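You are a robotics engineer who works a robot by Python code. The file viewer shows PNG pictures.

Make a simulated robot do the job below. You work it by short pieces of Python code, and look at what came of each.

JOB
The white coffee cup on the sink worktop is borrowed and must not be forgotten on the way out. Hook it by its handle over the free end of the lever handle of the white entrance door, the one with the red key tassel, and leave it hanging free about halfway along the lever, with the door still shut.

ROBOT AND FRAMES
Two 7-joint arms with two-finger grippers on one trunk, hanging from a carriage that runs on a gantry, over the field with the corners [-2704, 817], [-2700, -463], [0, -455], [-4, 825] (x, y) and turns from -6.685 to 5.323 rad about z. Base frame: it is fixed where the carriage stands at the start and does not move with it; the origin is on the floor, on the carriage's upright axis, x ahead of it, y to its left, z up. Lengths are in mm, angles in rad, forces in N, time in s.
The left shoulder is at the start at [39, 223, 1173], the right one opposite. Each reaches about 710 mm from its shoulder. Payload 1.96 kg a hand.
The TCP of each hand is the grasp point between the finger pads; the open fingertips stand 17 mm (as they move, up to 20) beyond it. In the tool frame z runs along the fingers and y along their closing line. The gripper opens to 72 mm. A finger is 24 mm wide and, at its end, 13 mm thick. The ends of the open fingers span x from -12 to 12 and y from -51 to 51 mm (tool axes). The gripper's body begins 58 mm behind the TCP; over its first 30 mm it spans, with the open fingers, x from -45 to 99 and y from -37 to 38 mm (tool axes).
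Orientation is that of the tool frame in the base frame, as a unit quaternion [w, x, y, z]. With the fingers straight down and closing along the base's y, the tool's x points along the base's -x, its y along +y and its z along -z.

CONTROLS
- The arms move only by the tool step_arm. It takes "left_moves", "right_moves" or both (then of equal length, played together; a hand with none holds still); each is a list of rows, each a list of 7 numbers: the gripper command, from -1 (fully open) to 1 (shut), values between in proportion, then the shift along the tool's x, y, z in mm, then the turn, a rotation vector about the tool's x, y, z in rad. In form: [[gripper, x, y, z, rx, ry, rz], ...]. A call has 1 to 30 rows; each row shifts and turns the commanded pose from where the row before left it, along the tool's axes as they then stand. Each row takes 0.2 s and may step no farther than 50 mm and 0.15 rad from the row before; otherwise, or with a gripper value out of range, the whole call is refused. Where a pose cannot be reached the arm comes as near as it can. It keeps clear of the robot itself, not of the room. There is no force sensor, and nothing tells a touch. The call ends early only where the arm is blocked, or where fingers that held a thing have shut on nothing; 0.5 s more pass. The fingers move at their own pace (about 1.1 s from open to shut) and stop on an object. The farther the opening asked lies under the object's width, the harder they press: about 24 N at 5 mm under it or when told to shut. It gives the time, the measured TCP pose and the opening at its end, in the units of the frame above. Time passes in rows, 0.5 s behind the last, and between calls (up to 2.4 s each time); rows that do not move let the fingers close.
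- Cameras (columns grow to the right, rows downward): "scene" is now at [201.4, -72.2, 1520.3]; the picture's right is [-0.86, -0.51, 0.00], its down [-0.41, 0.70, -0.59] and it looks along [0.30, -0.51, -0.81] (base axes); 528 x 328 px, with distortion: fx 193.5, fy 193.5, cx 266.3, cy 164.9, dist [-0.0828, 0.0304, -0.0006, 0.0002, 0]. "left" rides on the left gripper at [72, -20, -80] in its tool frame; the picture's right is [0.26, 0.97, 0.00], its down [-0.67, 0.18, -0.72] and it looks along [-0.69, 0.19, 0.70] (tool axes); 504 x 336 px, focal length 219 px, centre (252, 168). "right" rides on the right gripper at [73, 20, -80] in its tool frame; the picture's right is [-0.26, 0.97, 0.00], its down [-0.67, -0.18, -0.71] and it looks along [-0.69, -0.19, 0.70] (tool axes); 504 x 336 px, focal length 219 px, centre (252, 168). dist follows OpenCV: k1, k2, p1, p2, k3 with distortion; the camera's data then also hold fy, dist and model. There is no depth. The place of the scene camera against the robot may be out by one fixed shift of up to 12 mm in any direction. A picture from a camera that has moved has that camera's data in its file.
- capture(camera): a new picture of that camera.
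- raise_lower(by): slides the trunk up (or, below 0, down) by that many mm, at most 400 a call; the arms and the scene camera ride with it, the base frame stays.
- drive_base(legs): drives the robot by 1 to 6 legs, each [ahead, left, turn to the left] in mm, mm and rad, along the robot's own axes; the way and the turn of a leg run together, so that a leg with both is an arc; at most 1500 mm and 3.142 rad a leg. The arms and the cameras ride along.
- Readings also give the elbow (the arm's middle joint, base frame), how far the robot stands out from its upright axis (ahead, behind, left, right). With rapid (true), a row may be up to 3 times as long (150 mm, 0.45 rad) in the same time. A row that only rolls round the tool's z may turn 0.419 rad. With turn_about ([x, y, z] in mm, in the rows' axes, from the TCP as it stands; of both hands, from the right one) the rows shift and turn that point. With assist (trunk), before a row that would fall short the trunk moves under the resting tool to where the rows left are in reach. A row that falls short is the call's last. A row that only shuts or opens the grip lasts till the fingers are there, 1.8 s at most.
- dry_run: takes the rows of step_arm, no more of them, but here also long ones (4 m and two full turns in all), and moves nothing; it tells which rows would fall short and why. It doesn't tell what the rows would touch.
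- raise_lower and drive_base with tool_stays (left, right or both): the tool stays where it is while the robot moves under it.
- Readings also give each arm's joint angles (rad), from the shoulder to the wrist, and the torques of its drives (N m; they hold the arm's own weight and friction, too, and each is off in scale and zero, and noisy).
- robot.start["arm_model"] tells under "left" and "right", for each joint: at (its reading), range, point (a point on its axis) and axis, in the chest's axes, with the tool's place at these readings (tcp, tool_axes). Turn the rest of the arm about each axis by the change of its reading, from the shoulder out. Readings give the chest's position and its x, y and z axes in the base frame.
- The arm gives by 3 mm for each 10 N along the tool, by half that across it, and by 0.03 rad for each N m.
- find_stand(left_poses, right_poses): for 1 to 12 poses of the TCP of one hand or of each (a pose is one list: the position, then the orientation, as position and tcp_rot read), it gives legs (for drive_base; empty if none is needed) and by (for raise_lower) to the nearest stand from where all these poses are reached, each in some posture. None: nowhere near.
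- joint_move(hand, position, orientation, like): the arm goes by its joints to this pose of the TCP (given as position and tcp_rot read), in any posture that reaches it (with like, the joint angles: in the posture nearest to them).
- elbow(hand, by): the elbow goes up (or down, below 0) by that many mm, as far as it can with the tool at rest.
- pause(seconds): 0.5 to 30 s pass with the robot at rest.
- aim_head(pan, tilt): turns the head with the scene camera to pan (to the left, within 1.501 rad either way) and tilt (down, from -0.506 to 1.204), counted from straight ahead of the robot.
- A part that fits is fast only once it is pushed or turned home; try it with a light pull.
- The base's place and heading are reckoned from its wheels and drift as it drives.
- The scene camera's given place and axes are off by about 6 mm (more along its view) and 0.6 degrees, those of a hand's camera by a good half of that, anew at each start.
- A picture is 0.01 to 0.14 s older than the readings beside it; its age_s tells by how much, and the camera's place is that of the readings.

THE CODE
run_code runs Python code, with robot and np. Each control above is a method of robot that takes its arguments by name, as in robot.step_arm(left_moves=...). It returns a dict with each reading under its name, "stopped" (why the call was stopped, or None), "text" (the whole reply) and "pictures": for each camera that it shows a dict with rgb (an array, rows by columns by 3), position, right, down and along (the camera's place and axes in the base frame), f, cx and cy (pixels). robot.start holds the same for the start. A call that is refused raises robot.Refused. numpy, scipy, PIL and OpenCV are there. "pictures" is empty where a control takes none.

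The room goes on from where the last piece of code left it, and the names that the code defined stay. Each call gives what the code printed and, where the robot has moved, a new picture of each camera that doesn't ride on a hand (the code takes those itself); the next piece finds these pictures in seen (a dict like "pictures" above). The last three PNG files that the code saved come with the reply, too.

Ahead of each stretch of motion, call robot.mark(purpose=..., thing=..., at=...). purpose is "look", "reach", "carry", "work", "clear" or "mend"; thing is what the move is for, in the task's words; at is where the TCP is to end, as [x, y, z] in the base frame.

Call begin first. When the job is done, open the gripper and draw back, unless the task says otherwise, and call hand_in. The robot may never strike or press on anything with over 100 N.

Request:
begin()

```text
The code runs in /workdir/runs/start0.
clock: 0.0
left_position: [309.2, -35.8, 1253.7]
left_tcp_rot: [0.001, -0.001, 1.0, 0.0]
left_opening: 71.7
left_joint angles: [2.911, -0.229, 0.866, 1.295, 0.59, -1.515, 0.298]
left_joint torques: [6.96, 7.38, -0.36, -6.05, 0.01, -0.06, -0.01]
left_elbow: [112.3, 144.7, 1410.9]
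right_position: [296.5, -415.5, 1208.6]
right_tcp_rot: [-0.001, 0.0, 1.0, -0.001]
right_opening: 72.0
right_joint angles: [2.786, -0.066, -1.134, 1.639, -1.143, -1.185, 0.009]
right_joint torques: [7.17, -6.52, -2.32, -7.64, 0.2, 0.07, -0.02]
right_elbow: [140.8, -230.7, 1413.8]
trunk travel left (down, up): [-656.0, 184.0]
robot x, y, heading: [-0.5, 2.2, 0.002]
stands out: [356.0, 94.0, 284.0, 467.0]
chest position: [-2.2, -0.7, 1171.8]
chest axes: [[1.0, 0.0, 0.0], [0.0, 1.0, 0.0], [0.0, 0.0, 1.0]]
head pan, tilt: [-1.038, 0.941]
at 0 s; pictures: scene
```

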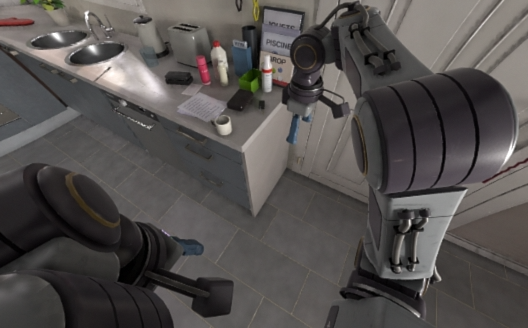

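```python
import numpy as np, cv2, json
from PIL import Image
s=robot.start
for k,v in s.items():
    if k not in('pictures',): print(k, v if k!='text' else '')
p=s['pictures']['scene']
print({k:v for k,v in p.items() if k!='rgb'})
def save(p,name,sc=3,crop=None):
    im=p['rgb'] if isinstance(p,dict) else p
    if crop: im=im[crop[1]:crop[3],crop[0]:crop[2]]
    im=cv2.resize(np.ascontiguousarray(im).astype(np.uint8),None,fx=sc,fy=sc,interpolation=cv2.INTER_CUBIC)
    Image.fromarray(im).save(name)
save(p,'a.png')
for c in ('left','right'):
    r=robot.capture(camera=c); save(r['pictures'][c],c+'.png',2)
    print({k:v for k,v in r['pictures'][c].items() if k!='rgb'})
```

```text
stopped None
text 
clock 0.0
left_position [309.2, -35.8, 1253.7]
left_tcp_rot [0.001, -0.001, 1.0, 0.0]
left_opening 71.7
left_joint angles [2.911, -0.229, 0.866, 1.295, 0.59, -1.515, 0.298]
left_joint torques [6.96, 7.38, -0.36, -6.05, 0.01, -0.06, -0.01]
left_elbow [112.3, 144.7, 1410.9]
right_position [296.5, -415.5, 1208.6]
right_tcp_rot [-0.001, 0.0, 1.0, -0.001]
right_opening 72.0
right_joint angles [2.786, -0.066, -1.134, 1.639, -1.143, -1.185, 0.009]
right_joint torques [7.17, -6.52, -2.32, -7.64, 0.2, 0.07, -0.02]
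right_elbow [140.8, -230.7, 1413.8]
trunk travel left (down, up) [-656.0, 184.0]
robot x, y, heading [-0.5, 2.2, 0.002]
stands out [356.0, 94.0, 284.0, 467.0]
chest position [-2.2, -0.7, 1171.8]
chest axes [[1.0, 0.0, 0.0], [0.0, 1.0, 0.0], [0.0, 0.0, 1.0]]
head pan, tilt [-1.038, 0.941]
arm_model {'left': {'at': [2.91103, -0.22934, 0.86603, 1.29434, 0.59027, -1.51564, 0.29828], 'range': [[-1.15192, 2.96706], [-0.40143, 2.56563], [-2.56563, 2.56563], [0.03491, 2.51327], [-1.46608, 1.46608], [-2.00713, 2.00713], [-3.00197, 3.00197]], 'point': [[40.0, 157.9, 0.0], [40.0, 222.7, 0.0], [57.4, 204.9, 74.1], [114.4, 142.8, 238.3], [244.3, -15.9, 256.7], [310.5, -36.2, 252.8], [310.5, -36.2, 197.8]], 'axis': [[0.0, -1.0, 0.0], [-0.9735, 0.0, 0.2285], [-0.2225, 0.2273, -0.948], [0.7753, 0.6309, -0.0307], [0.0527, -0.0162, 0.9985], [-0.2938, -0.9559, 0.0], [0.0, 0.0, 1.0]], 'slides': [False, False, False, False, False, False, False], 'tcp': [310.5, -36.2, 79.8], 'tool_axes': [[-1.0, -0.0001, 0.0], [-0.0001, 1.0, 0.0], [0.0, 0.0, -1.0]]}, 'right': {'at': [2.78502, -0.0665, -1.13446, 1.63921, -1.14389, -1.18578, 0.00942], 'range': [[-1.15192, 2.96706], [-0.40143, 2.56563], [-2.56563, 2.56563], [0.03491, 2.51327], [-1.46608, 1.46608], [-2.00713, 2.00713], [-3.00197, 3.00197]], 'point': [[40.0, -157.9, 0.0], [40.0, -222.7, 0.0], [67.2, -217.5, 73.1], [142.3, -230.5, 241.2], [232.8, -415.3, 235.3], [297.1, -414.7, 209.2], [297.1, -414.8, 154.2]], 'axis': [[0.0, -1.0, 0.0], [0.9371, 0.0, -0.349], [0.3483, 0.0664, 0.935], [0.8395, 0.4217, -0.3426], [-0.376, -0.0045, -0.9266], [0.0095, -1.0, 0.001], [-0.0004, -0.001, -1.0]], 'slides': [False, False, False, False, False, False, False], 'tcp': [297.0, -414.9, 36.2], 'tool_axes': [[-1.0, -0.0002, 0.0004], [-0.0002, 1.0, -0.001], [-0.0004, -0.001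, -1.0]]}}
{'position': array([ 201.4,  -72.2, 1520.3]), 'right': array([-0.8618, -0.5073,  0.    ]), 'down': array([-0.41  ,  0.6965, -0.5889]), 'along': array([ 0.2988, -0.5075, -0.8082]), 'f': 193.5, 'cx': 266.3, 'cy': 164.9, 'fy': 193.5, 'dist': array([-0.0828,  0.0304, -0.0006,  0.0002,  0.    ]), 'model': 'radial', 'age_s': 0.047}
{'position': array([ 237.8,  -56.9, 1332.1]), 'right': array([-0.2622,  0.9651,  0.001 ]), 'down': array([0.6742, 0.1824, 0.7157]), 'along': array([ 0.6904,  0.1884, -0.6984]), 'f': 218.9, 'cx': 252.0, 'cy': 168.0, 'age_s': 0.052}
{'position': array([ 222.9, -396.7, 1288.2]), 'right': array([ 0.2614,  0.9652, -0.0029]), 'down': array([ 0.6749, -0.1807,  0.7154]), 'along': array([ 0.69  , -0.189 , -0.6986]), 'f': 218.9, 'cx': 252.0, 'cy': 168.0, 'age_s': 0.024}
at 0 s; pictures: a.png, left.png, right.png
```

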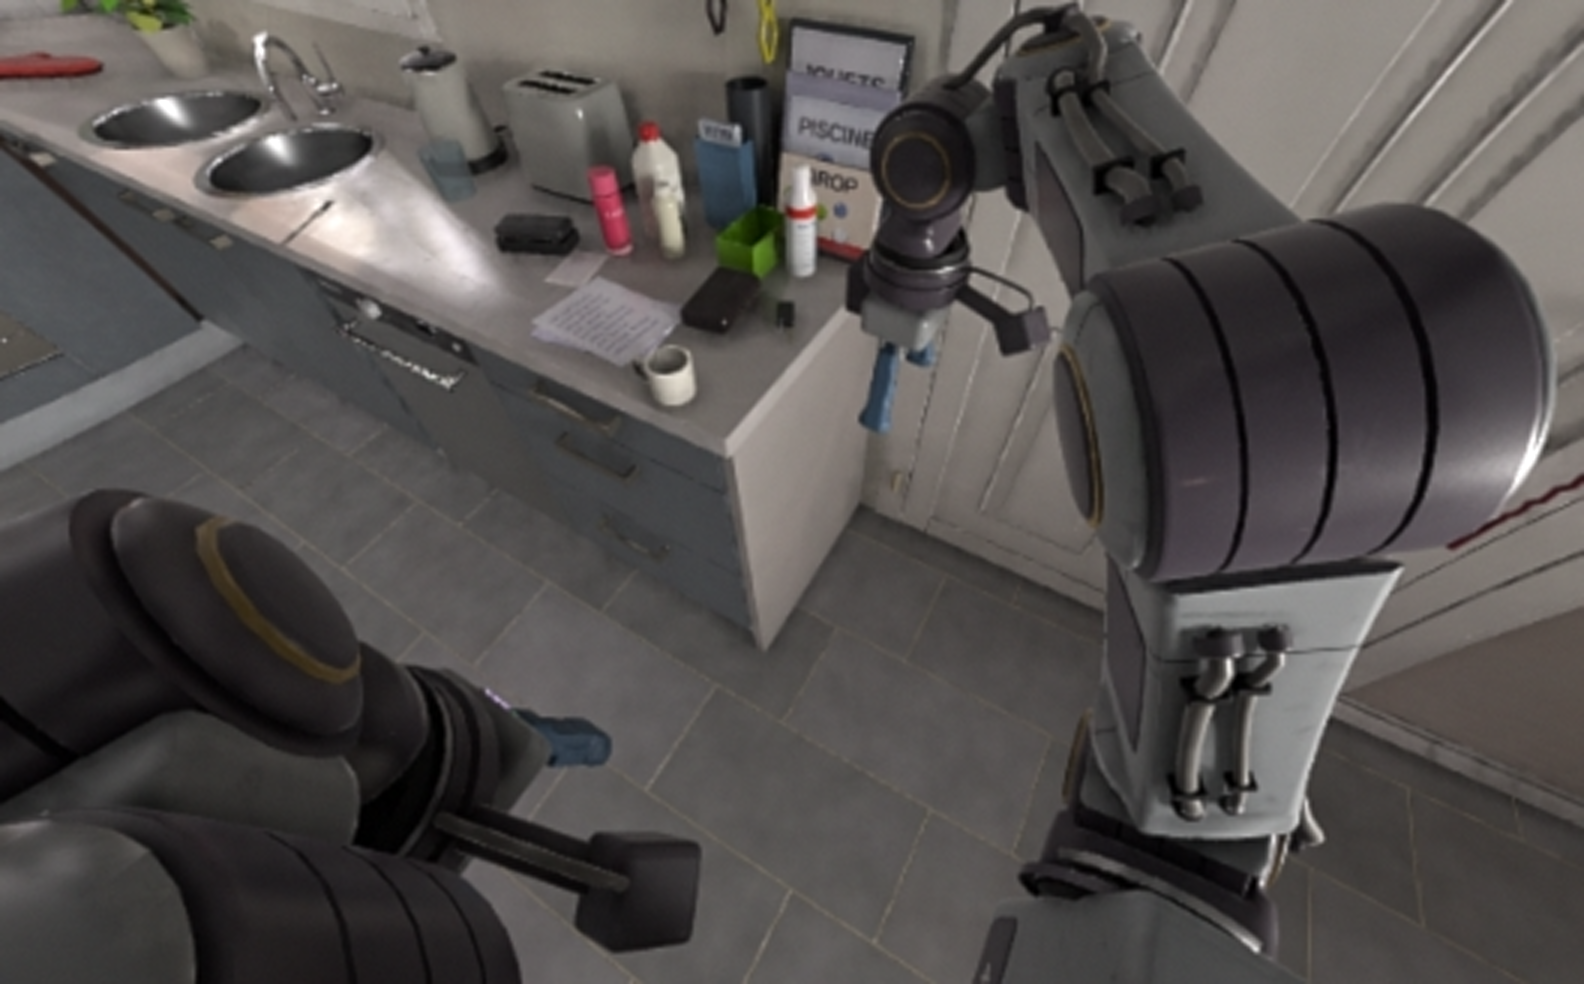

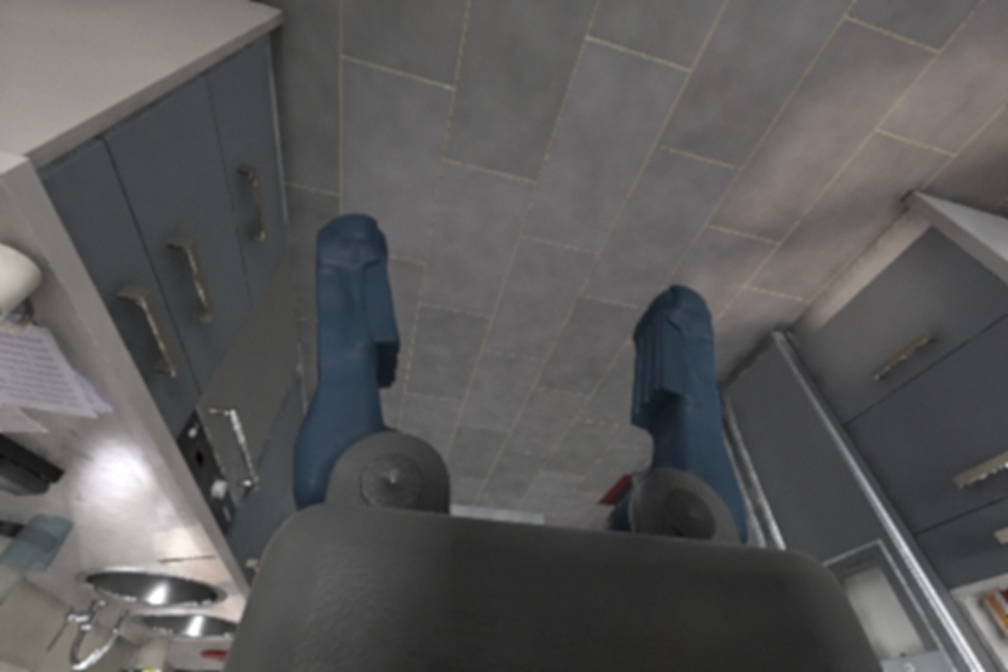

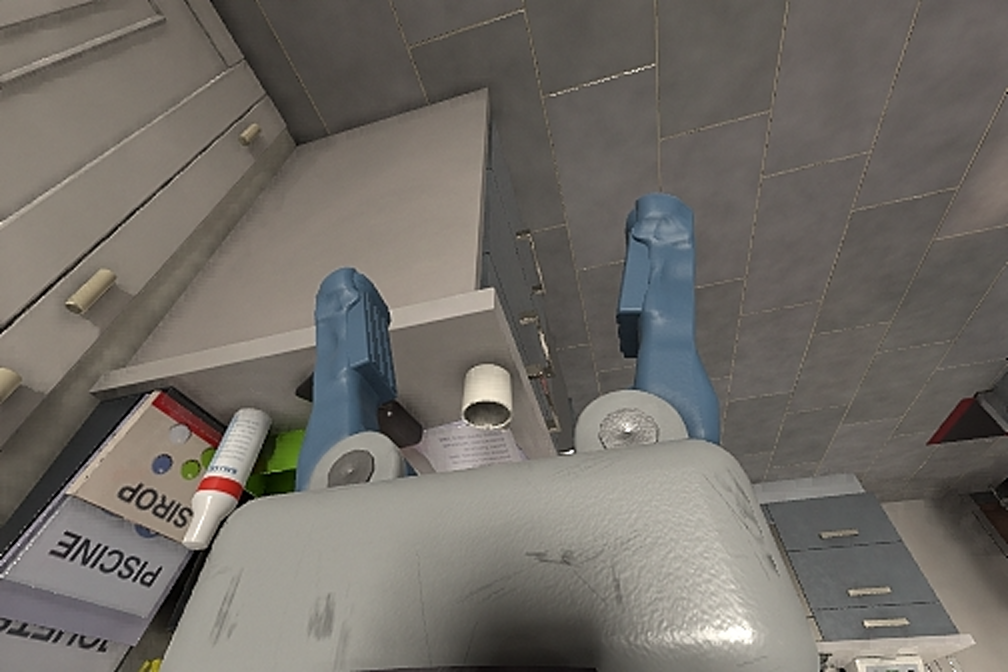

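```python
from scipy.spatial.transform import Rotation as Rot
np.set_printoptions(precision=3,suppress=True)
def ray(p,u,v):
    fy=p.get('fy',p['f'])
    K=np.array([[p['f'],0,p['cx']],[0,fy,p['cy']],[0,0,1.]])
    d=np.array(p.get('dist',np.zeros(5)),float)
    x,y=cv2.undistortPointsIter(np.array([[[u,v]]],float),K,d,None,None,(cv2.TERM_CRITERIA_COUNT|cv2.TERM_CRITERIA_EPS,100,1e-9))[0,0]
    r=x*np.array(p['right'])+y*np.array(p['down'])+np.array(p['along'])
    return np.array(p['position'],float),r/np.linalg.norm(r)
def proj(p,X):
    X=np.atleast_2d(np.array(X,float))-np.array(p['position'])
    C=np.stack([X@np.array(p['right']),X@np.array(p['down']),X@np.array(p['along'])],1)
    fy=p.get('fy',p['f'])
    K=np.array([[p['f'],0,p['cx']],[0,fy,p['cy']],[0,0,1.]])
    d=np.array(p.get('dist',np.zeros(5)),float)
    return cv2.projectPoints(C,np.zeros(3),np.zeros(3),K,d)[0][:,0]
def tri(obs):
    A=np.zeros((3,3));b=np.zeros(3);R=[]
    for p,u,v in obs:
        o,d=ray(p,u,v);M=np.eye(3)-np.outer(d,d);A+=M;b+=M@o;R.append((o,M))
    X=np.linalg.solve(A,b)
    return X,[float(np.linalg.norm(M@(X-o))) for o,M in R]
def onplane(p,u,v,ax,val):
    o,d=ray(p,u,v);return o+d*(val-o[ax])/d[ax]
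S0=s['pictures']['scene']
L0=robot.capture(camera='left')['pictures']['left']
R0=robot.capture(camera='right')['pictures']['right']
def grid(p,name,crop,sc=8,step=10,pts=None):
    im=p['rgb'][crop[1]:crop[3],crop[0]:crop[2]]
    im=cv2.resize(np.ascontiguousarray(im).astype(np.uint8),None,fx=sc,fy=sc,interpolation=cv2.INTER_CUBIC)
    for x in range((crop[0]//step+1)*step,crop[2],step):
        X=int((x-crop[0]+.5)*sc);cv2.line(im,(X,0),(X,8),(255,255,0),1);cv2.putText(im,str(x),(X-12,20),0,0.4,(255,255,0),1)
        for y in range((crop[1]//step+1)*step,crop[3],step):
            cv2.circle(im,(X,int((y-crop[1]+.5)*sc)),1,(255,255,0),-1)
    for y in range((crop[1]//step+1)*step,crop[3],step):
        Y=int((y-crop[1]+.5)*sc);cv2.line(im,(0,Y),(8,Y),(255,255,0),1);cv2.putText(im,str(y),(10,Y+4),0,0.4,(255,255,0),1)
    if pts is not None:
        for u,v in pts:
            cv2.circle(im,(int((u-crop[0]+.5)*sc),int((v-crop[1]+.5)*sc)),2,(255,0,0),-1)
    Image.fromarray(im).save(name)
grid(S0,'a.png',(190,95,270,165),12)
grid(R0,'b.png',(205,135,290,230),10)
grid(L0,'c.png',(0,60,70,190),7)
print(tri([(S0,223,120),(R0,243.5,207)]))
print(tri([(S0,242,147),(R0,247,154),(L0,12,78)]))
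print(tri([(S0,254,217),(R0,244,44),(L0,141,5)]))
```

```text
(array([ 713.167, -555.138,  938.12 ]), [0.16913467506093807, 0.1691346750611081])
(array([ 582.013, -510.383,  863.579]), [6.706475478620888, 4.980968487310463, 11.429609756936388])
(array([ 595.137, -544.902,  -59.407]), [6.035894123076264, 7.992580167284911, 7.177533482709657])
at 0 s; pictures: a.png, b.png, c.png
```

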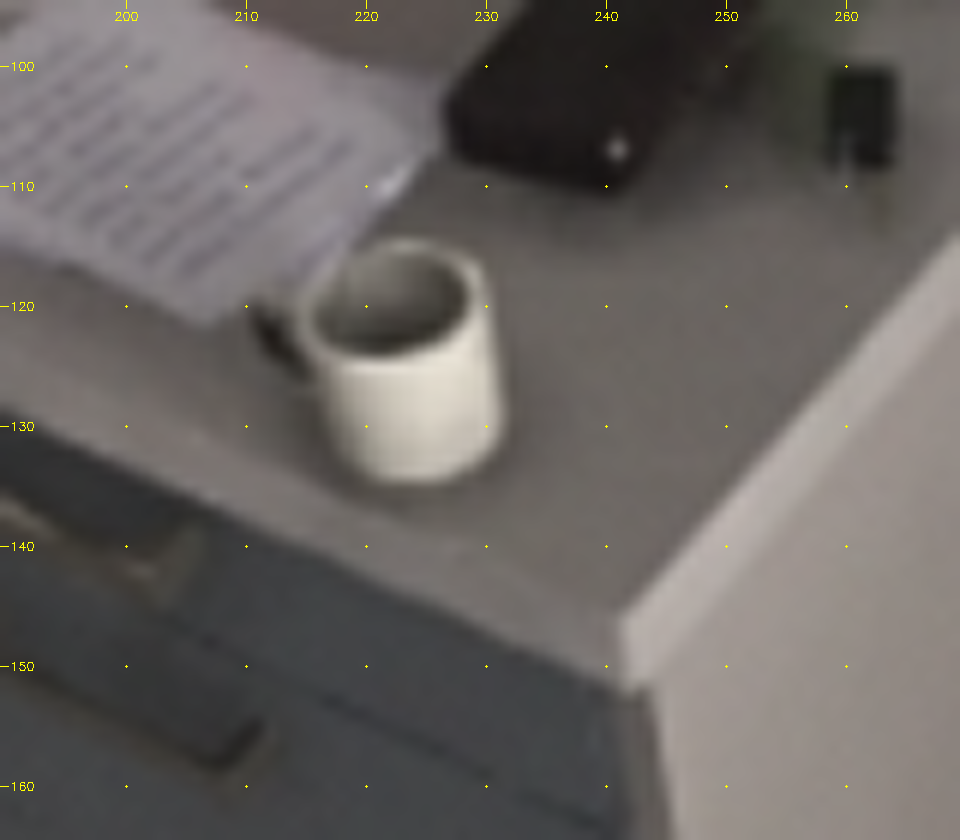

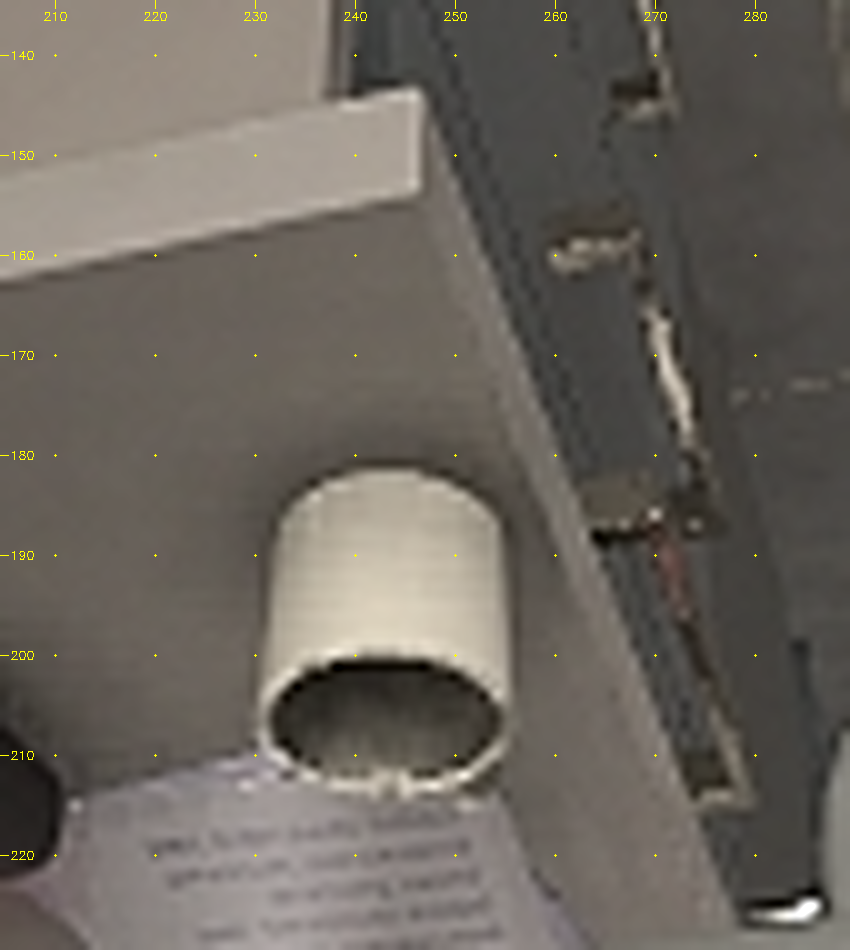

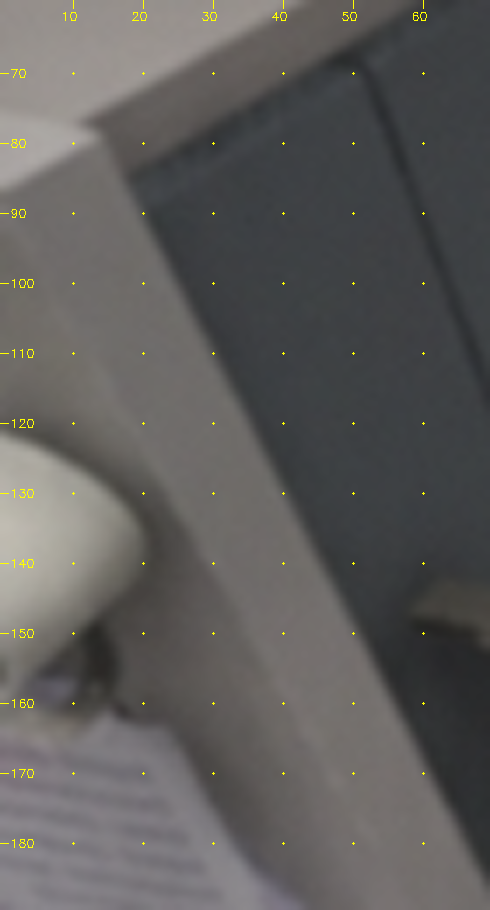

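```python
for uv in [(288,168),(310,178),(365,203),(445,233),(527,275)]:
    print(uv,onplane(S0,*uv,2,0))
for uv in [(483,182),(527,160)]:
    print(uv,onplane(S0,*uv,1,-1080))
robot.mark(purpose="look",thing="lever handle of the entrance door",at=[296,-415,1208])
r=robot.aim_head(pan=-1.5,tilt=0.45)
print(r['text'])
S1=robot.capture(camera='scene')['pictures']['scene']
save(S1,'a.png')
```

```text
(288, 168) [  564.862 -1100.932     0.   ]
(310, 178) [  336.527 -1103.082    -0.   ]
(365, 203) [ -182.001 -1108.398     0.   ]
(445, 233) [ -827.225 -1171.406     0.   ]
(527, 275) [-1299.846 -1128.854     0.   ]
(483, 182) [ -534.664 -1080.      685.844]
(527, 160) [ -534.246 -1080.      875.408]
clock: 1.3
left_position: [309.2, -35.8, 1253.7]
left_tcp_rot: [0.001, -0.001, 1.0, 0.0]
left_opening: 71.7
left_joint angles: [2.911, -0.229, 0.866, 1.295, 0.59, -1.515, 0.298]
left_joint torques: [7.08, 7.31, -0.31, -5.99, 0.01, -0.06, -0.01]
left_elbow: [112.3, 144.7, 1410.9]
right_position: [296.5, -415.5, 1208.6]
right_tcp_rot: [-0.001, 0.0, 1.0, -0.001]
right_opening: 72.0
right_joint angles: [2.786, -0.066, -1.134, 1.639, -1.143, -1.185, 0.009]
right_joint torques: [7.15, -6.47, -2.35, -7.73, 0.2, 0.06, -0.01]
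right_elbow: [140.8, -230.7, 1413.8]
trunk travel left (down, up): [-656.0, 184.0]
robot x, y, heading: [-0.5, 2.2, 0.002]
stands out: [356.0, 94.0, 284.0, 467.0]
chest position: [-2.2, -0.7, 1171.8]
chest axes: [[1.0, 0.0, 0.0], [0.0, 1.0, 0.0], [0.0, 0.0, 1.0]]
head pan, tilt: [-1.499, 0.45]
at 1 s; pictures: scene, a.png
```

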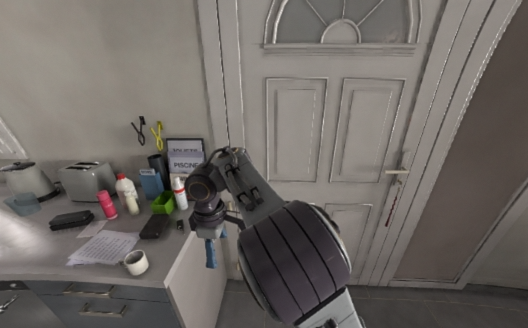

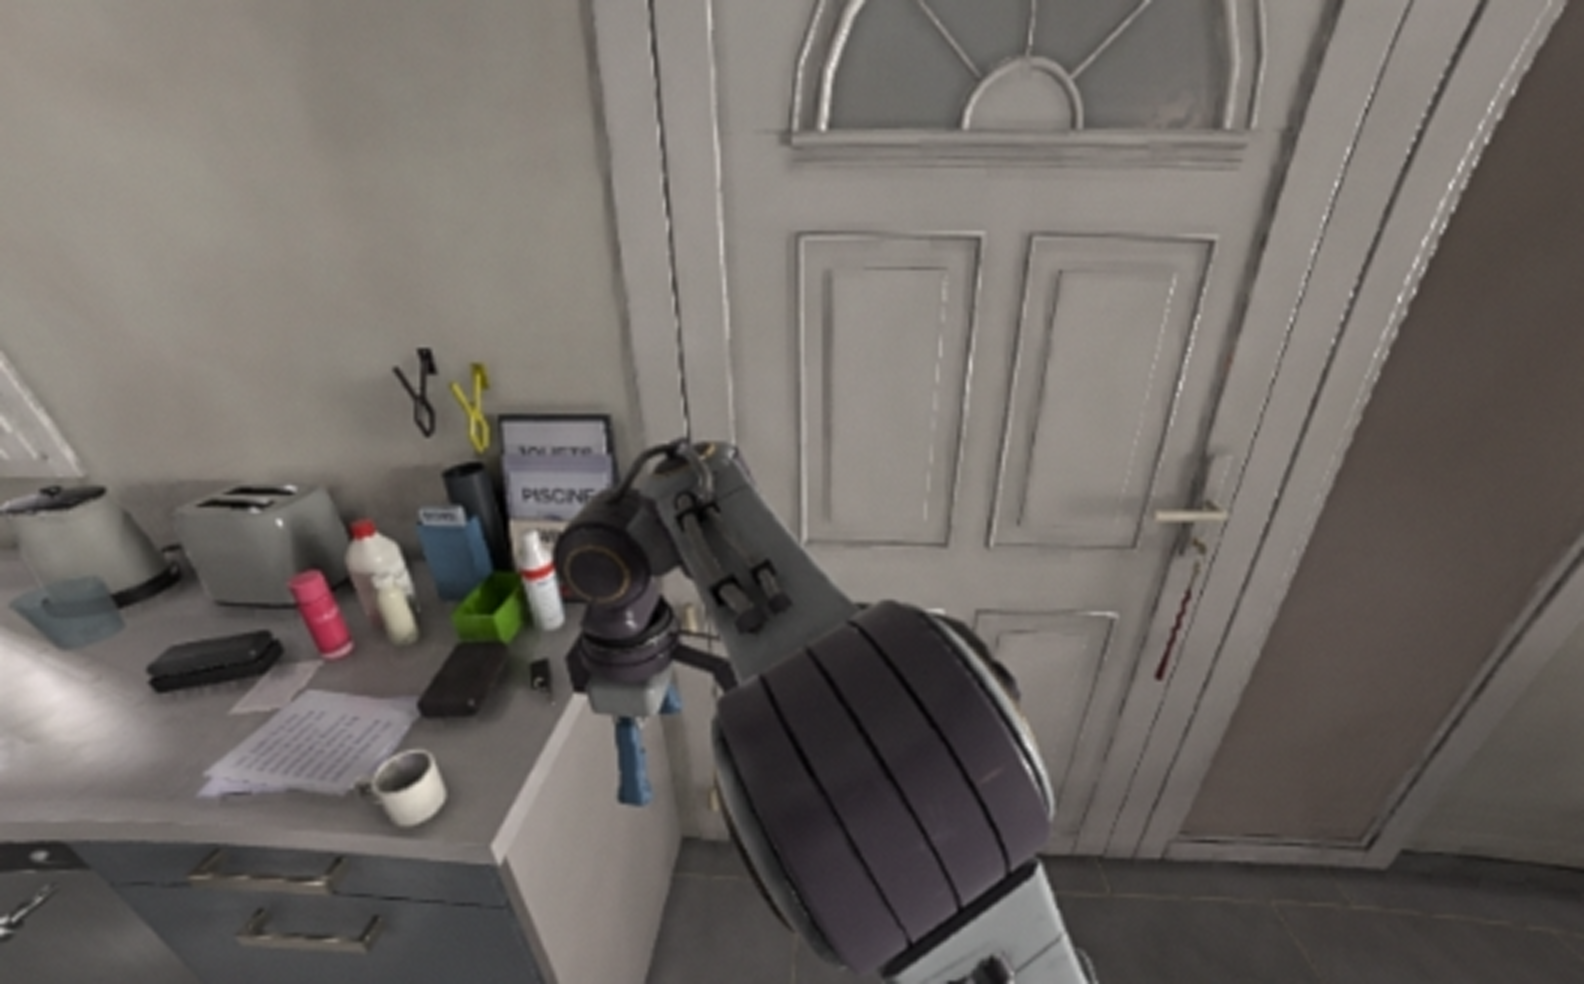

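```python
print({k:v for k,v in S1.items() if k!='rgb'})
grid(S1,'a.png',(365,140,435,235),11)
grid(S1,'b.png',(105,235,175,295),14)
for uv in [(385,171.5),(408,171.5)]:
    print(uv,onplane(S1,*uv,1,-1050))
for uv in [(228,279),(352,284),(385,285)]:
    print(uv,onplane(S1,*uv,2,0))
print(tri([(S1,134.5,256),(R0,243.5,207)]))
print(tri([(S1,163.7,281.5),(R0,246.3,154),(S0,241.2,146.2)]))
```

```text
{'position': array([ 166.7, -107.7, 1568.4]), 'right': array([-0.997, -0.072,  0.   ]), 'down': array([-0.031,  0.434, -0.9  ]), 'along': array([ 0.065, -0.898, -0.435]), 'f': 193.5, 'cx': 266.3, 'cy': 164.9, 'fy': 193.5, 'dist': array([-0.083,  0.03 , -0.001,  0.   ,  0.   ]), 'model': 'radial', 'age_s': 0.05}
(385, 171.5) [ -407.98  -1050.     1094.616]
(408, 171.5) [ -532.502 -1050.     1098.791]
(228, 279) [  564.501 -1097.491     0.   ]
(352, 284) [ -477.053 -1118.74      0.   ]
(385, 285) [ -751.504 -1121.555     0.   ]
(array([ 702.947, -552.764,  947.136]), [1.6488971483020671, 1.6488971483020118])
(array([ 586.42 , -512.868,  869.297]), [3.605359381314274, 3.0043918570045847, 4.762923545233707])
at 1 s; pictures: a.png, b.png
```

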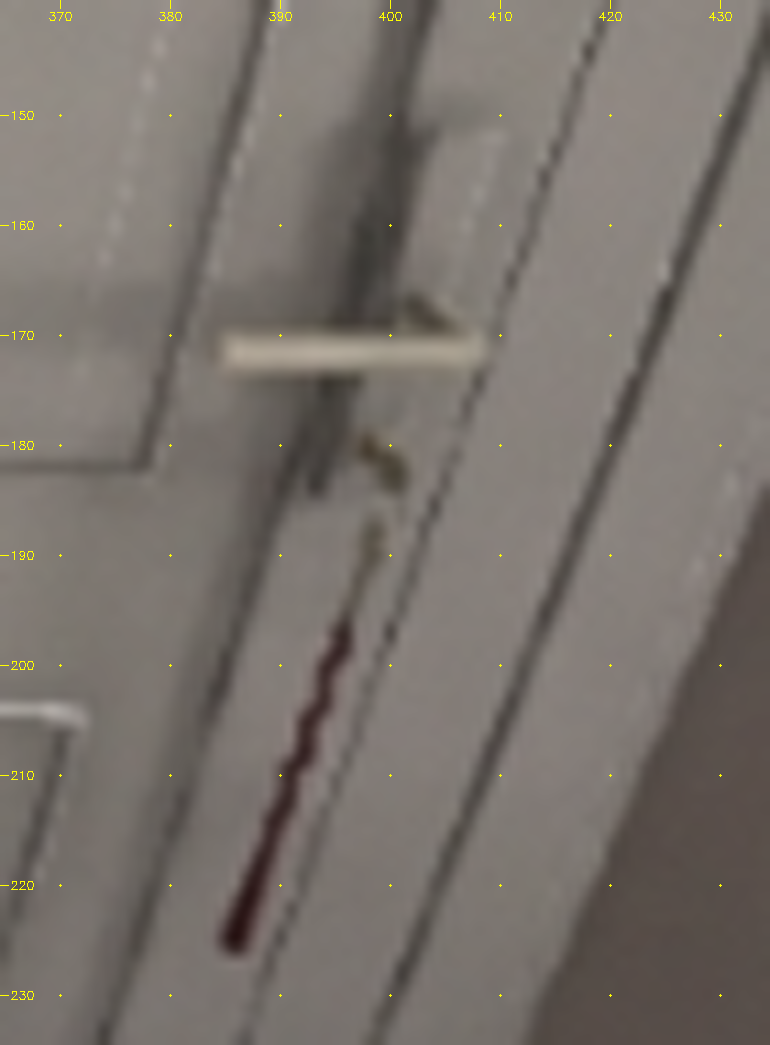

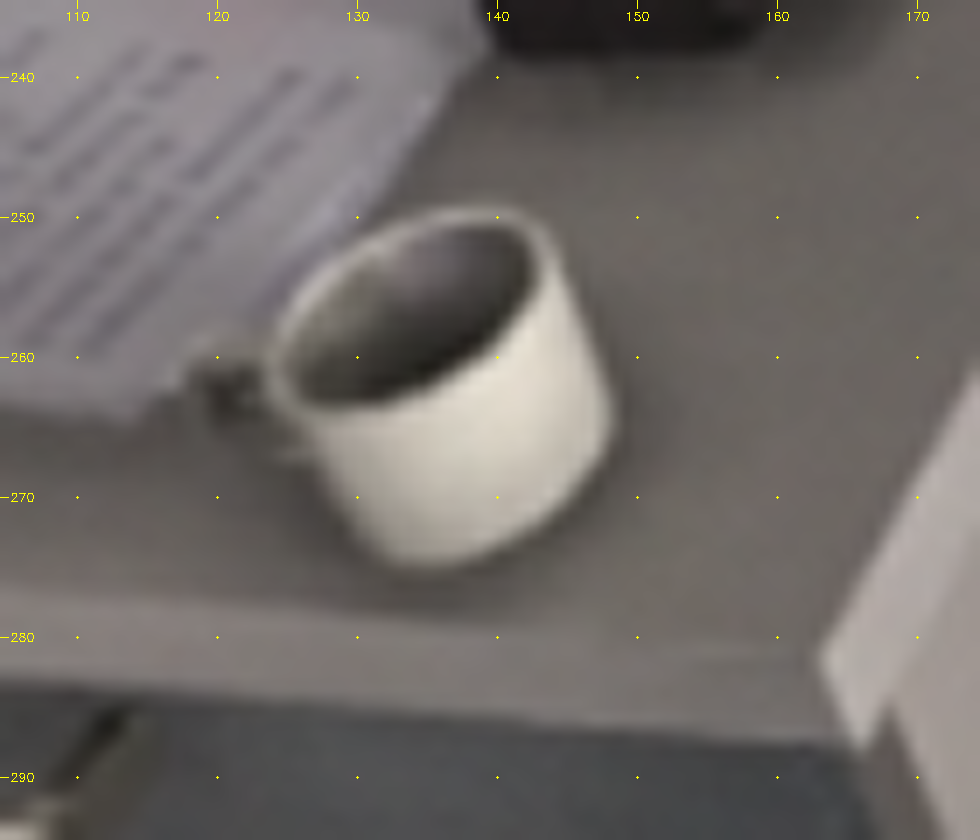

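```python
from scipy.optimize import least_squares
AM=s['arm_model']
def fk(h,q,allp=False):
    m=AM[h];R=np.eye(3);t=np.zeros(3);pts=[]
    for i in range(7):
        a=np.array(m['axis'][i]);a=a/np.linalg.norm(a);p=np.array(m['point'][i])
        pts.append(R@p+t)
        Ri=Rot.from_rotvec(a*(q[i]-m['at'][i])).as_matrix()
        t=t+R@(p-Ri@p);R=R@Ri
    P=R@np.array(m['tcp'])+t;T=R@np.array(m['tool_axes']).T
    return (P,T,pts) if allp else (P,T)
def ik(h,P,T,q0,w=3.):
    m=AM[h];rg=np.array(m['range']);q0=np.clip(q0,rg[:,0]+.051,rg[:,1]-.051)
    def f(q):
        p,R=fk(h,q);return np.r_[p-P,300*Rot.from_matrix(R@T.T).as_rotvec(),w*(q-q0)]
    r=least_squares(f,q0,bounds=(rg[:,0]+.05,rg[:,1]-.05));return r.x,np.linalg.norm(r.fun[:6])
def Rz(a):return Rot.from_rotvec([0,0,a]).as_matrix()
def Rx(a):return Rot.from_rotvec([a,0,0]).as_matrix()
def q2R(q):return Rot.from_quat([q[1],q[2],q[3],q[0]]).as_matrix()
def R2q(R):
    q=Rot.from_matrix(R).as_quat();return [float(q[3]),float(q[0]),float(q[1]),float(q[2])]
def down(hang):  # fingers down, -y tool toward azimuth hang
    y=-np.array([np.cos(hang),np.sin(hang),0]);z=np.array([0,0,-1.]);return np.stack([np.cross(y,z),y,z],1)
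print('handle',tri([(S1,118,261),(R0,252,214.5),(S0,210.5,119.5),(L0,10,163)]))
print(onplane(S1,118,261,2,935),onplane(R0,252,214.5,2,935),onplane(S0,210.5,119.5,2,935),onplane(L0,10,163,2,935))
Pg=np.array([673,-562,932.]);Tg=down(0.25)
for hd in (-0.9,-1.1,-1.25,-1.4,-1.57):
  for dz in (0,-80):
    C=np.array([-8,-445,1172+dz]);out=[]
    q=np.array(AM['left']['at'])
    for P in (Pg+[0,0,110],Pg):
        q,e=ik('left',Rz(hd).T@(P-C),Rz(hd).T@Tg,q);out.append((q.round(2),round(e,1)))
    print(hd,dz,out)
r=robot.find_stand(left_poses=[list(Pg)+R2q(Tg),list(Pg+[0,0,110])+R2q(Tg)])
print(r['text'])
```

```text
handle (array([ 772.565, -542.848,  929.585]), [3.445620442894692, 3.8508234907588133, 6.391492093092062, 6.580977735828802])
[ 763.444 -535.804  935.   ] [ 761.371 -543.623  935.   ] [ 768.103 -531.595  935.   ] [ 773.035 -546.56   935.   ]
-0.9 0 [(array([ 1.85,  0.41, -0.08,  0.34,  0.36, -1.48,  1.95]), np.float64(0.9)), (array([ 1.59,  0.44,  0.05,  0.27,  0.21, -1.31,  2.07]), np.float64(0.2))]
-0.9 -80 [(array([ 1.95,  0.43, -0.17,  0.22,  0.05, -1.68,  2.21]), np.float64(7.4)), (array([ 1.87,  0.44, -0.12,  0.49,  0.07, -1.36,  2.2 ]), np.float64(0.1))]
-1.1 0 [(array([ 2.08,  0.64, -0.02,  0.62,  0.96, -1.23,  1.4 ]), np.float64(0.2)), (array([ 1.87,  0.76,  0.24,  0.69,  0.82, -0.96,  1.53]), np.float64(0.0))]
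-1.1 -80 [(array([ 2.19,  0.55, -0.32,  0.55,  0.74, -1.53,  1.55]), np.float64(0.3)), (array([ 2.13,  0.68, -0.04,  0.8 ,  0.74, -1.12,  1.61]), np.float64(0.1))]
-1.25 0 [(array([ 2.29,  0.85, -0.05,  0.73,  1.19, -1.05,  1.2 ]), np.float64(0.1)), (array([ 2.1 ,  1.02,  0.19,  0.86,  0.95, -0.78,  1.4 ]), np.float64(0.0))]
-1.25 -80 [(array([ 2.37,  0.68, -0.43,  0.68,  0.98, -1.42,  1.31]), np.float64(0.2)), (array([ 2.38,  0.88, -0.16,  0.93,  0.91, -0.98,  1.46]), np.float64(0.1))]
-1.4 0 [(array([ 1.93,  1.28, -0.13,  0.08, -1.42, -1.78, -2.92]), np.float64(9.6)), (array([ 1.48,  1.25, -0.51,  0.08, -1.42, -0.97, -2.92]), np.float64(7.2))]
-1.4 -80 [(array([ 2.53,  1.18, -0.52,  0.27, -1.4 , -1.96, -2.88]), np.float64(0.3)), (array([ 1.81,  1.29, -0.23,  0.08, -1.42, -1.57, -2.94]), np.float64(11.2))]
-1.57 0 [(array([ 2.79,  1.47, -0.93,  0.08, -1.42, -1.87, -2.95]), np.float64(18.1)), (array([ 1.24,  1.47, -0.32,  0.08, -1.42, -0.93, -2.95]), np.float64(15.1))]
-1.57 -80 [(array([ 2.92,  1.07, -1.48,  0.5 , -1.42, -1.47, -2.95]), np.float64(30.4)), (array([ 2.52,  1.49, -0.91,  0.08, -1.42, -1.63, -2.95]), np.float64(22.5))]
legs: [[0.0, -450.0, 0.0], [0.0, 0.0, -1.571]]
by: 0.0
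at 1 s; pictures: scene
```

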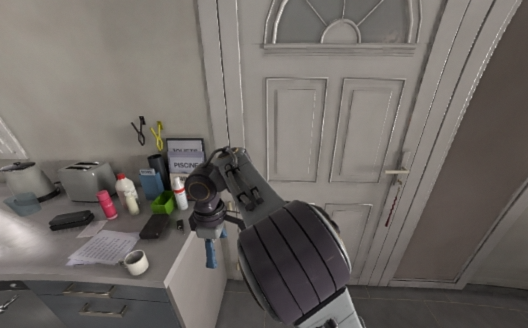

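```python
robot.mark(purpose="reach",thing="white coffee cup",at=[673,-562,1040])
r=robot.drive_base(legs=[[-8,-440,0],[0,0,-1.25]])
print(r['stopped'])
r=robot.aim_head(pan=1.0,tilt=0.75)
print(r['text'])
S2=robot.capture(camera='scene')['pictures']['scene']
R2=robot.capture(camera='right')['pictures']['right']
L2=robot.capture(camera='left')['pictures']['left']
save(S2,'a.png');save(R2,'b.png',3);save(L2,'c.png',2)
```

```text
None
clock: 9.6
left_position: [57.2, -745.2, 1252.5]
left_tcp_rot: [0.0, 0.582, 0.813, 0.0]
left_opening: 71.7
left_joint angles: [2.911, -0.229, 0.866, 1.295, 0.59, -1.515, 0.298]
left_joint torques: [7.08, 7.42, -0.24, -5.93, 0.03, -0.06, -0.02]
left_elbow: [160.3, -499.0, 1411.3]
right_position: [-305.1, -855.1, 1209.4]
right_tcp_rot: [-0.001, 0.582, 0.813, 0.0]
right_opening: 72.0
right_joint angles: [2.786, -0.066, -1.134, 1.639, -1.143, -1.185, 0.009]
right_joint torques: [7.13, -6.5, -2.31, -7.79, 0.18, 0.07, -0.01]
right_elbow: [-180.8, -648.3, 1414.9]
trunk travel left (down, up): [-656.0, 184.0]
robot x, y, heading: [-7.0, -441.4, -1.242]
stands out: [356.0, 94.0, 284.0, 467.0]
chest position: [-9.3, -439.2, 1172.5]
chest axes: [[0.3246, -0.9459, 0.0], [0.9459, 0.3246, 0.0], [0.0, 0.0, 1.0]]
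head pan, tilt: [0.998, 0.749]
at 10 s; pictures: scene, a.png, b.png, c.png
```

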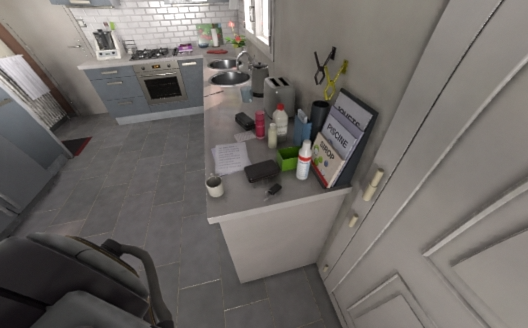

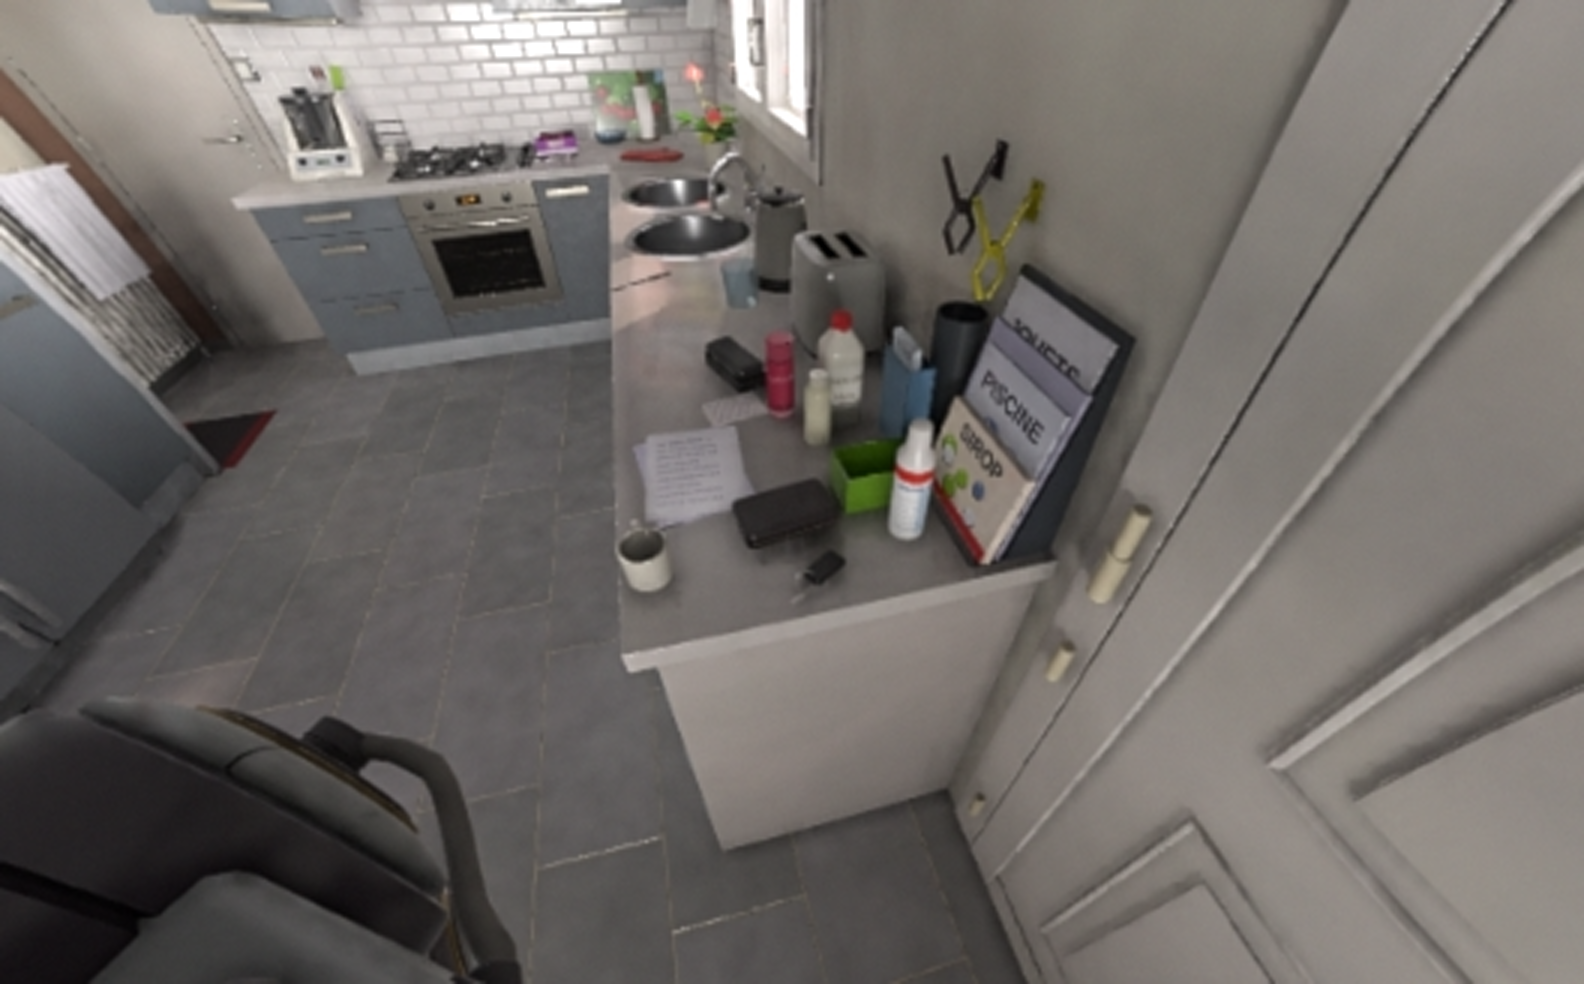

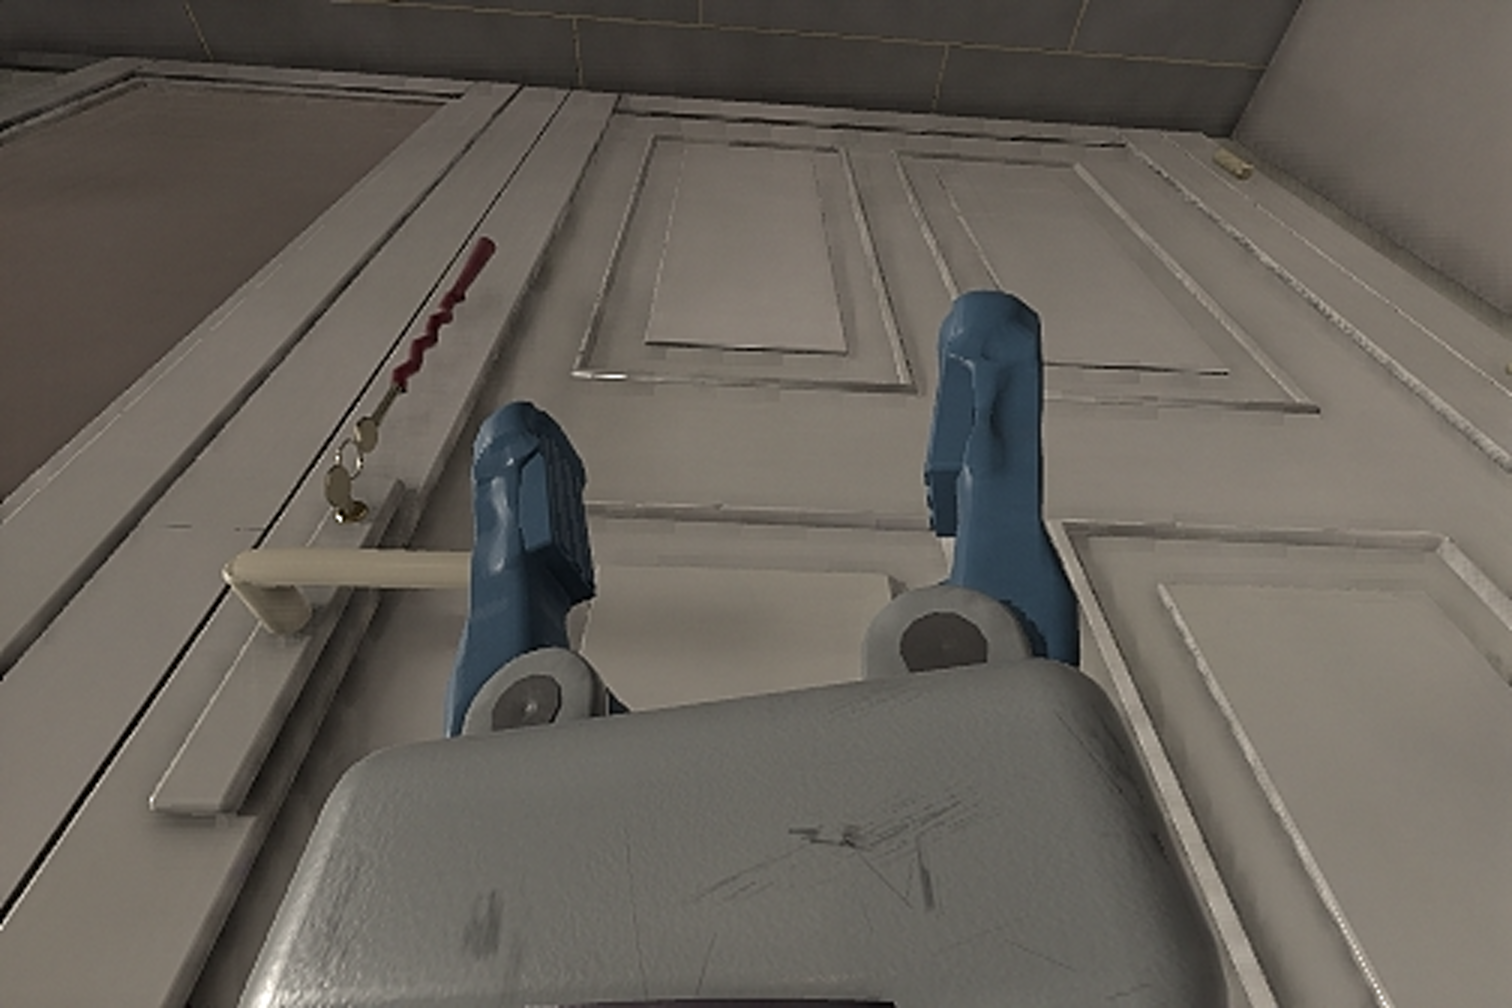

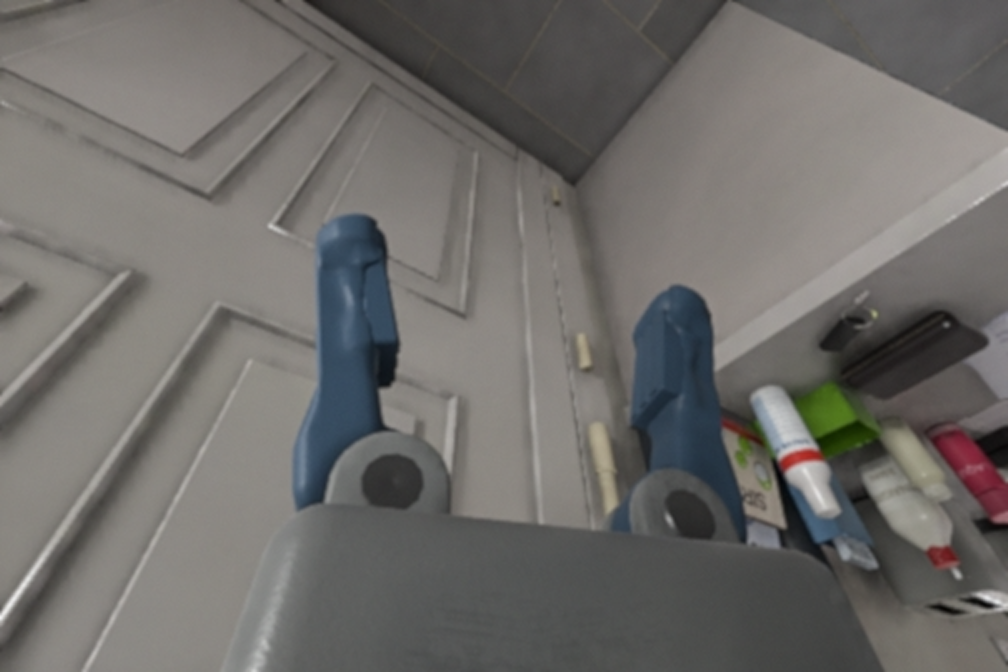

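```python
from scipy.interpolate import CubicSpline
from scipy.spatial.transform import Slerp
ST=r
def pose(h='left',r=None):
    r=r or ST
    return np.array(r[h+'_position'],float),q2R(r[h+'_tcp_rot'])
def rows_from(P0,T0,poses,g):
    rows=[];P,T=P0,T0
    for i,(P1,T1) in enumerate(poses):
        gi=g[i] if hasattr(g,'__len__') else g
        rows.append([float(gi)]+[float(x) for x in T.T@(P1-P)]+[float(x) for x in Rot.from_matrix(T.T@T1).as_rotvec()])
        P,T=P1,T1
    return rows
def gcmd(o): return 1-2*o/72.
print(tri([(S2,213.5,181.5),(S1,134,256.5),(S0,222,119.5),(R0,243,207)]))
P0,T0=pose()
h0=np.arctan2(-T0[1,1],-T0[0,1]);print(h0)
W=np.array([P0,[330,-795,1200],[530,-735,1120],[640,-635,1050]])
d=np.r_[0,np.cumsum(np.linalg.norm(np.diff(W,axis=0),axis=1))];cs=CubicSpline(d/d[-1],W)
N=23
tt=np.r_[0.5,np.ones(N-2),0.5].cumsum();tt/=tt[-1]
poses=[(cs(t),down(h0+(0.2-h0)*t)) for t in tt]
rows=rows_from(P0,T0,poses,-1)
print(np.abs(np.array(rows)).max(0))
print(robot.dry_run(left_moves=rows)['text'])
C=np.array(ST['chest position']);CA=np.array(ST['chest axes']).T
q=np.array(ST['left_joint angles'])
for P,T in poses:
    q,e=ik('left',CA.T@(P-C),CA.T@T,q);print(P.round(),q.round(2),round(e,1))
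```

```text
(array([ 690.529, -538.348,  962.394]), [6.855252779969254, 2.4900834876353684, 7.302939834853592, 11.484169094772023])
-2.8133880779060356
[ 1.    29.339 21.88  13.285  0.     0.     0.137]
every row is in reach
[  71. -751. 1252.] [ 2.9  -0.22  0.83  1.29  0.61 -1.51  0.31] 0.0
[ 100. -763. 1249.] [ 2.87 -0.21  0.76  1.29  0.64 -1.51  0.34] 0.0
[ 129. -772. 1245.] [ 2.85 -0.19  0.69  1.29  0.68 -1.49  0.37] 0.0
[ 158. -780. 1241.] [ 2.82 -0.16  0.62  1.28  0.71 -1.48  0.4 ] 0.0
[ 188. -787. 1236.] [ 2.79 -0.14  0.56  1.27  0.75 -1.46  0.44] 0.0
[ 218. -792. 1229.] [ 2.75 -0.12  0.5   1.26  0.78 -1.45  0.47] 0.0
[ 248. -795. 1223.] [ 2.72 -0.09  0.44  1.25  0.82 -1.43  0.51] 0.0
[ 278. -796. 1215.] [ 2.68 -0.05  0.39  1.23  0.85 -1.41  0.55] 0.0
[ 307. -796. 1207.] [ 2.65 -0.02  0.34  1.21  0.88 -1.38  0.59] 0.0
[ 337. -794. 1198.] [ 2.61  0.02  0.29  1.19  0.92 -1.36  0.64] 0.0
[ 366. -791. 1188.] [ 2.57  0.06  0.25  1.16  0.95 -1.34  0.69] 0.0
[ 395. -786. 1178.] [ 2.54  0.11  0.22  1.13  0.97 -1.32  0.73] 0.0
[ 423. -779. 1168.] [ 2.5   0.15  0.18  1.1   1.   -1.29  0.78] 0.0
[ 450. -771. 1157.] [ 2.46  0.2   0.15  1.06  1.03 -1.27  0.83] 0.0
[ 477. -761. 1145.] [ 2.43  0.25  0.13  1.03  1.05 -1.25  0.89] 0.0
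[ 503. -750. 1133.] [ 2.39  0.31  0.11  0.98  1.07 -1.23  0.94] 0.0
[ 527. -736. 1121.] [ 2.35  0.36  0.09  0.94  1.09 -1.21  1.  ] 0.0
[ 551. -722. 1109.] [ 2.32  0.41  0.08  0.89  1.11 -1.2   1.06] 0.0
[ 573. -705. 1096.] [ 2.28  0.47  0.07  0.85  1.12 -1.18  1.12] 0.0
[ 594. -687. 1083.] [ 2.25  0.53  0.06  0.8   1.13 -1.16  1.18] 0.0
[ 614. -668. 1070.] [ 2.21  0.58  0.06  0.75  1.15 -1.15  1.24] 0.0
[ 632. -646. 1057.] [ 2.18  0.64  0.06  0.71  1.15 -1.13  1.31] 0.0
[ 640. -635. 1050.] [ 2.16  0.67  0.06  0.69  1.16 -1.12  1.34] 0.0
at 10 s; pictures: scene
```

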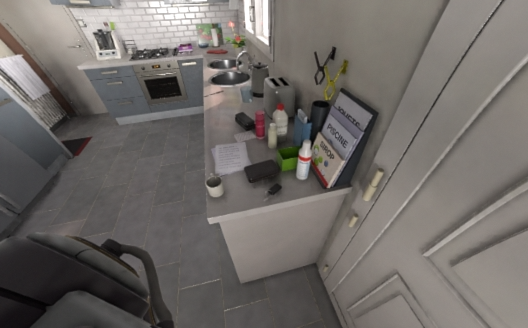

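```python
robot.mark(purpose="reach",thing="white coffee cup",at=[640,-635,1050])
rows=rows_from(P0,T0,poses,gcmd(34))
ST=robot.step_arm(left_moves=rows);print(ST['text'])
def cap(c): return robot.capture(camera=c)['pictures'][c]
def capavg(c,n=6):
    ps=[cap(c) for _ in range(n)];p=dict(ps[-1]);p['rgbf']=np.mean([x['rgb'].astype(float) for x in ps],0);p['rgb']=p['rgbf'].round().astype(np.uint8);return p
L3=capavg('left');S3=cap('scene');ST3=ST
save(L3,'a.png',3)
```

```text
clock: 14.8
left_position: [639.6, -632.7, 1050.5]
left_tcp_rot: [-0.001, 0.775, -0.632, 0.001]
left_opening: 34.2
left_joint angles: [2.192, 0.686, 0.061, 0.726, 1.152, -1.094, 1.353]
left_joint torques: [11.42, -6.43, 0.7, -5.07, 0.01, -0.16, -0.05]
left_elbow: [426.2, -524.5, 1270.4]
right_position: [-305.1, -855.1, 1209.4]
right_tcp_rot: [0.0, 0.582, 0.813, 0.001]
right_opening: 72.0
right_joint angles: [2.786, -0.066, -1.134, 1.639, -1.143, -1.185, 0.009]
right_joint torques: [6.89, -6.78, -2.3, -7.79, 0.2, 0.07, -0.03]
right_elbow: [-180.8, -648.3, 1414.9]
left joints allow a turn about the tool's z of: [6.283, -1.92]
trunk travel left (down, up): [-656.0, 184.0]
robot x, y, heading: [-7.0, -441.4, -1.242]
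stands out: [495.0, 94.0, 590.0, 467.0]
chest position: [-9.3, -439.1, 1172.5]
chest axes: [[0.3246, -0.9458, 0.0], [0.9458, 0.3246, 0.0], [0.0, 0.0, 1.0]]
head pan, tilt: [0.998, 0.749]
at 15 s; pictures: scene, a.png
```

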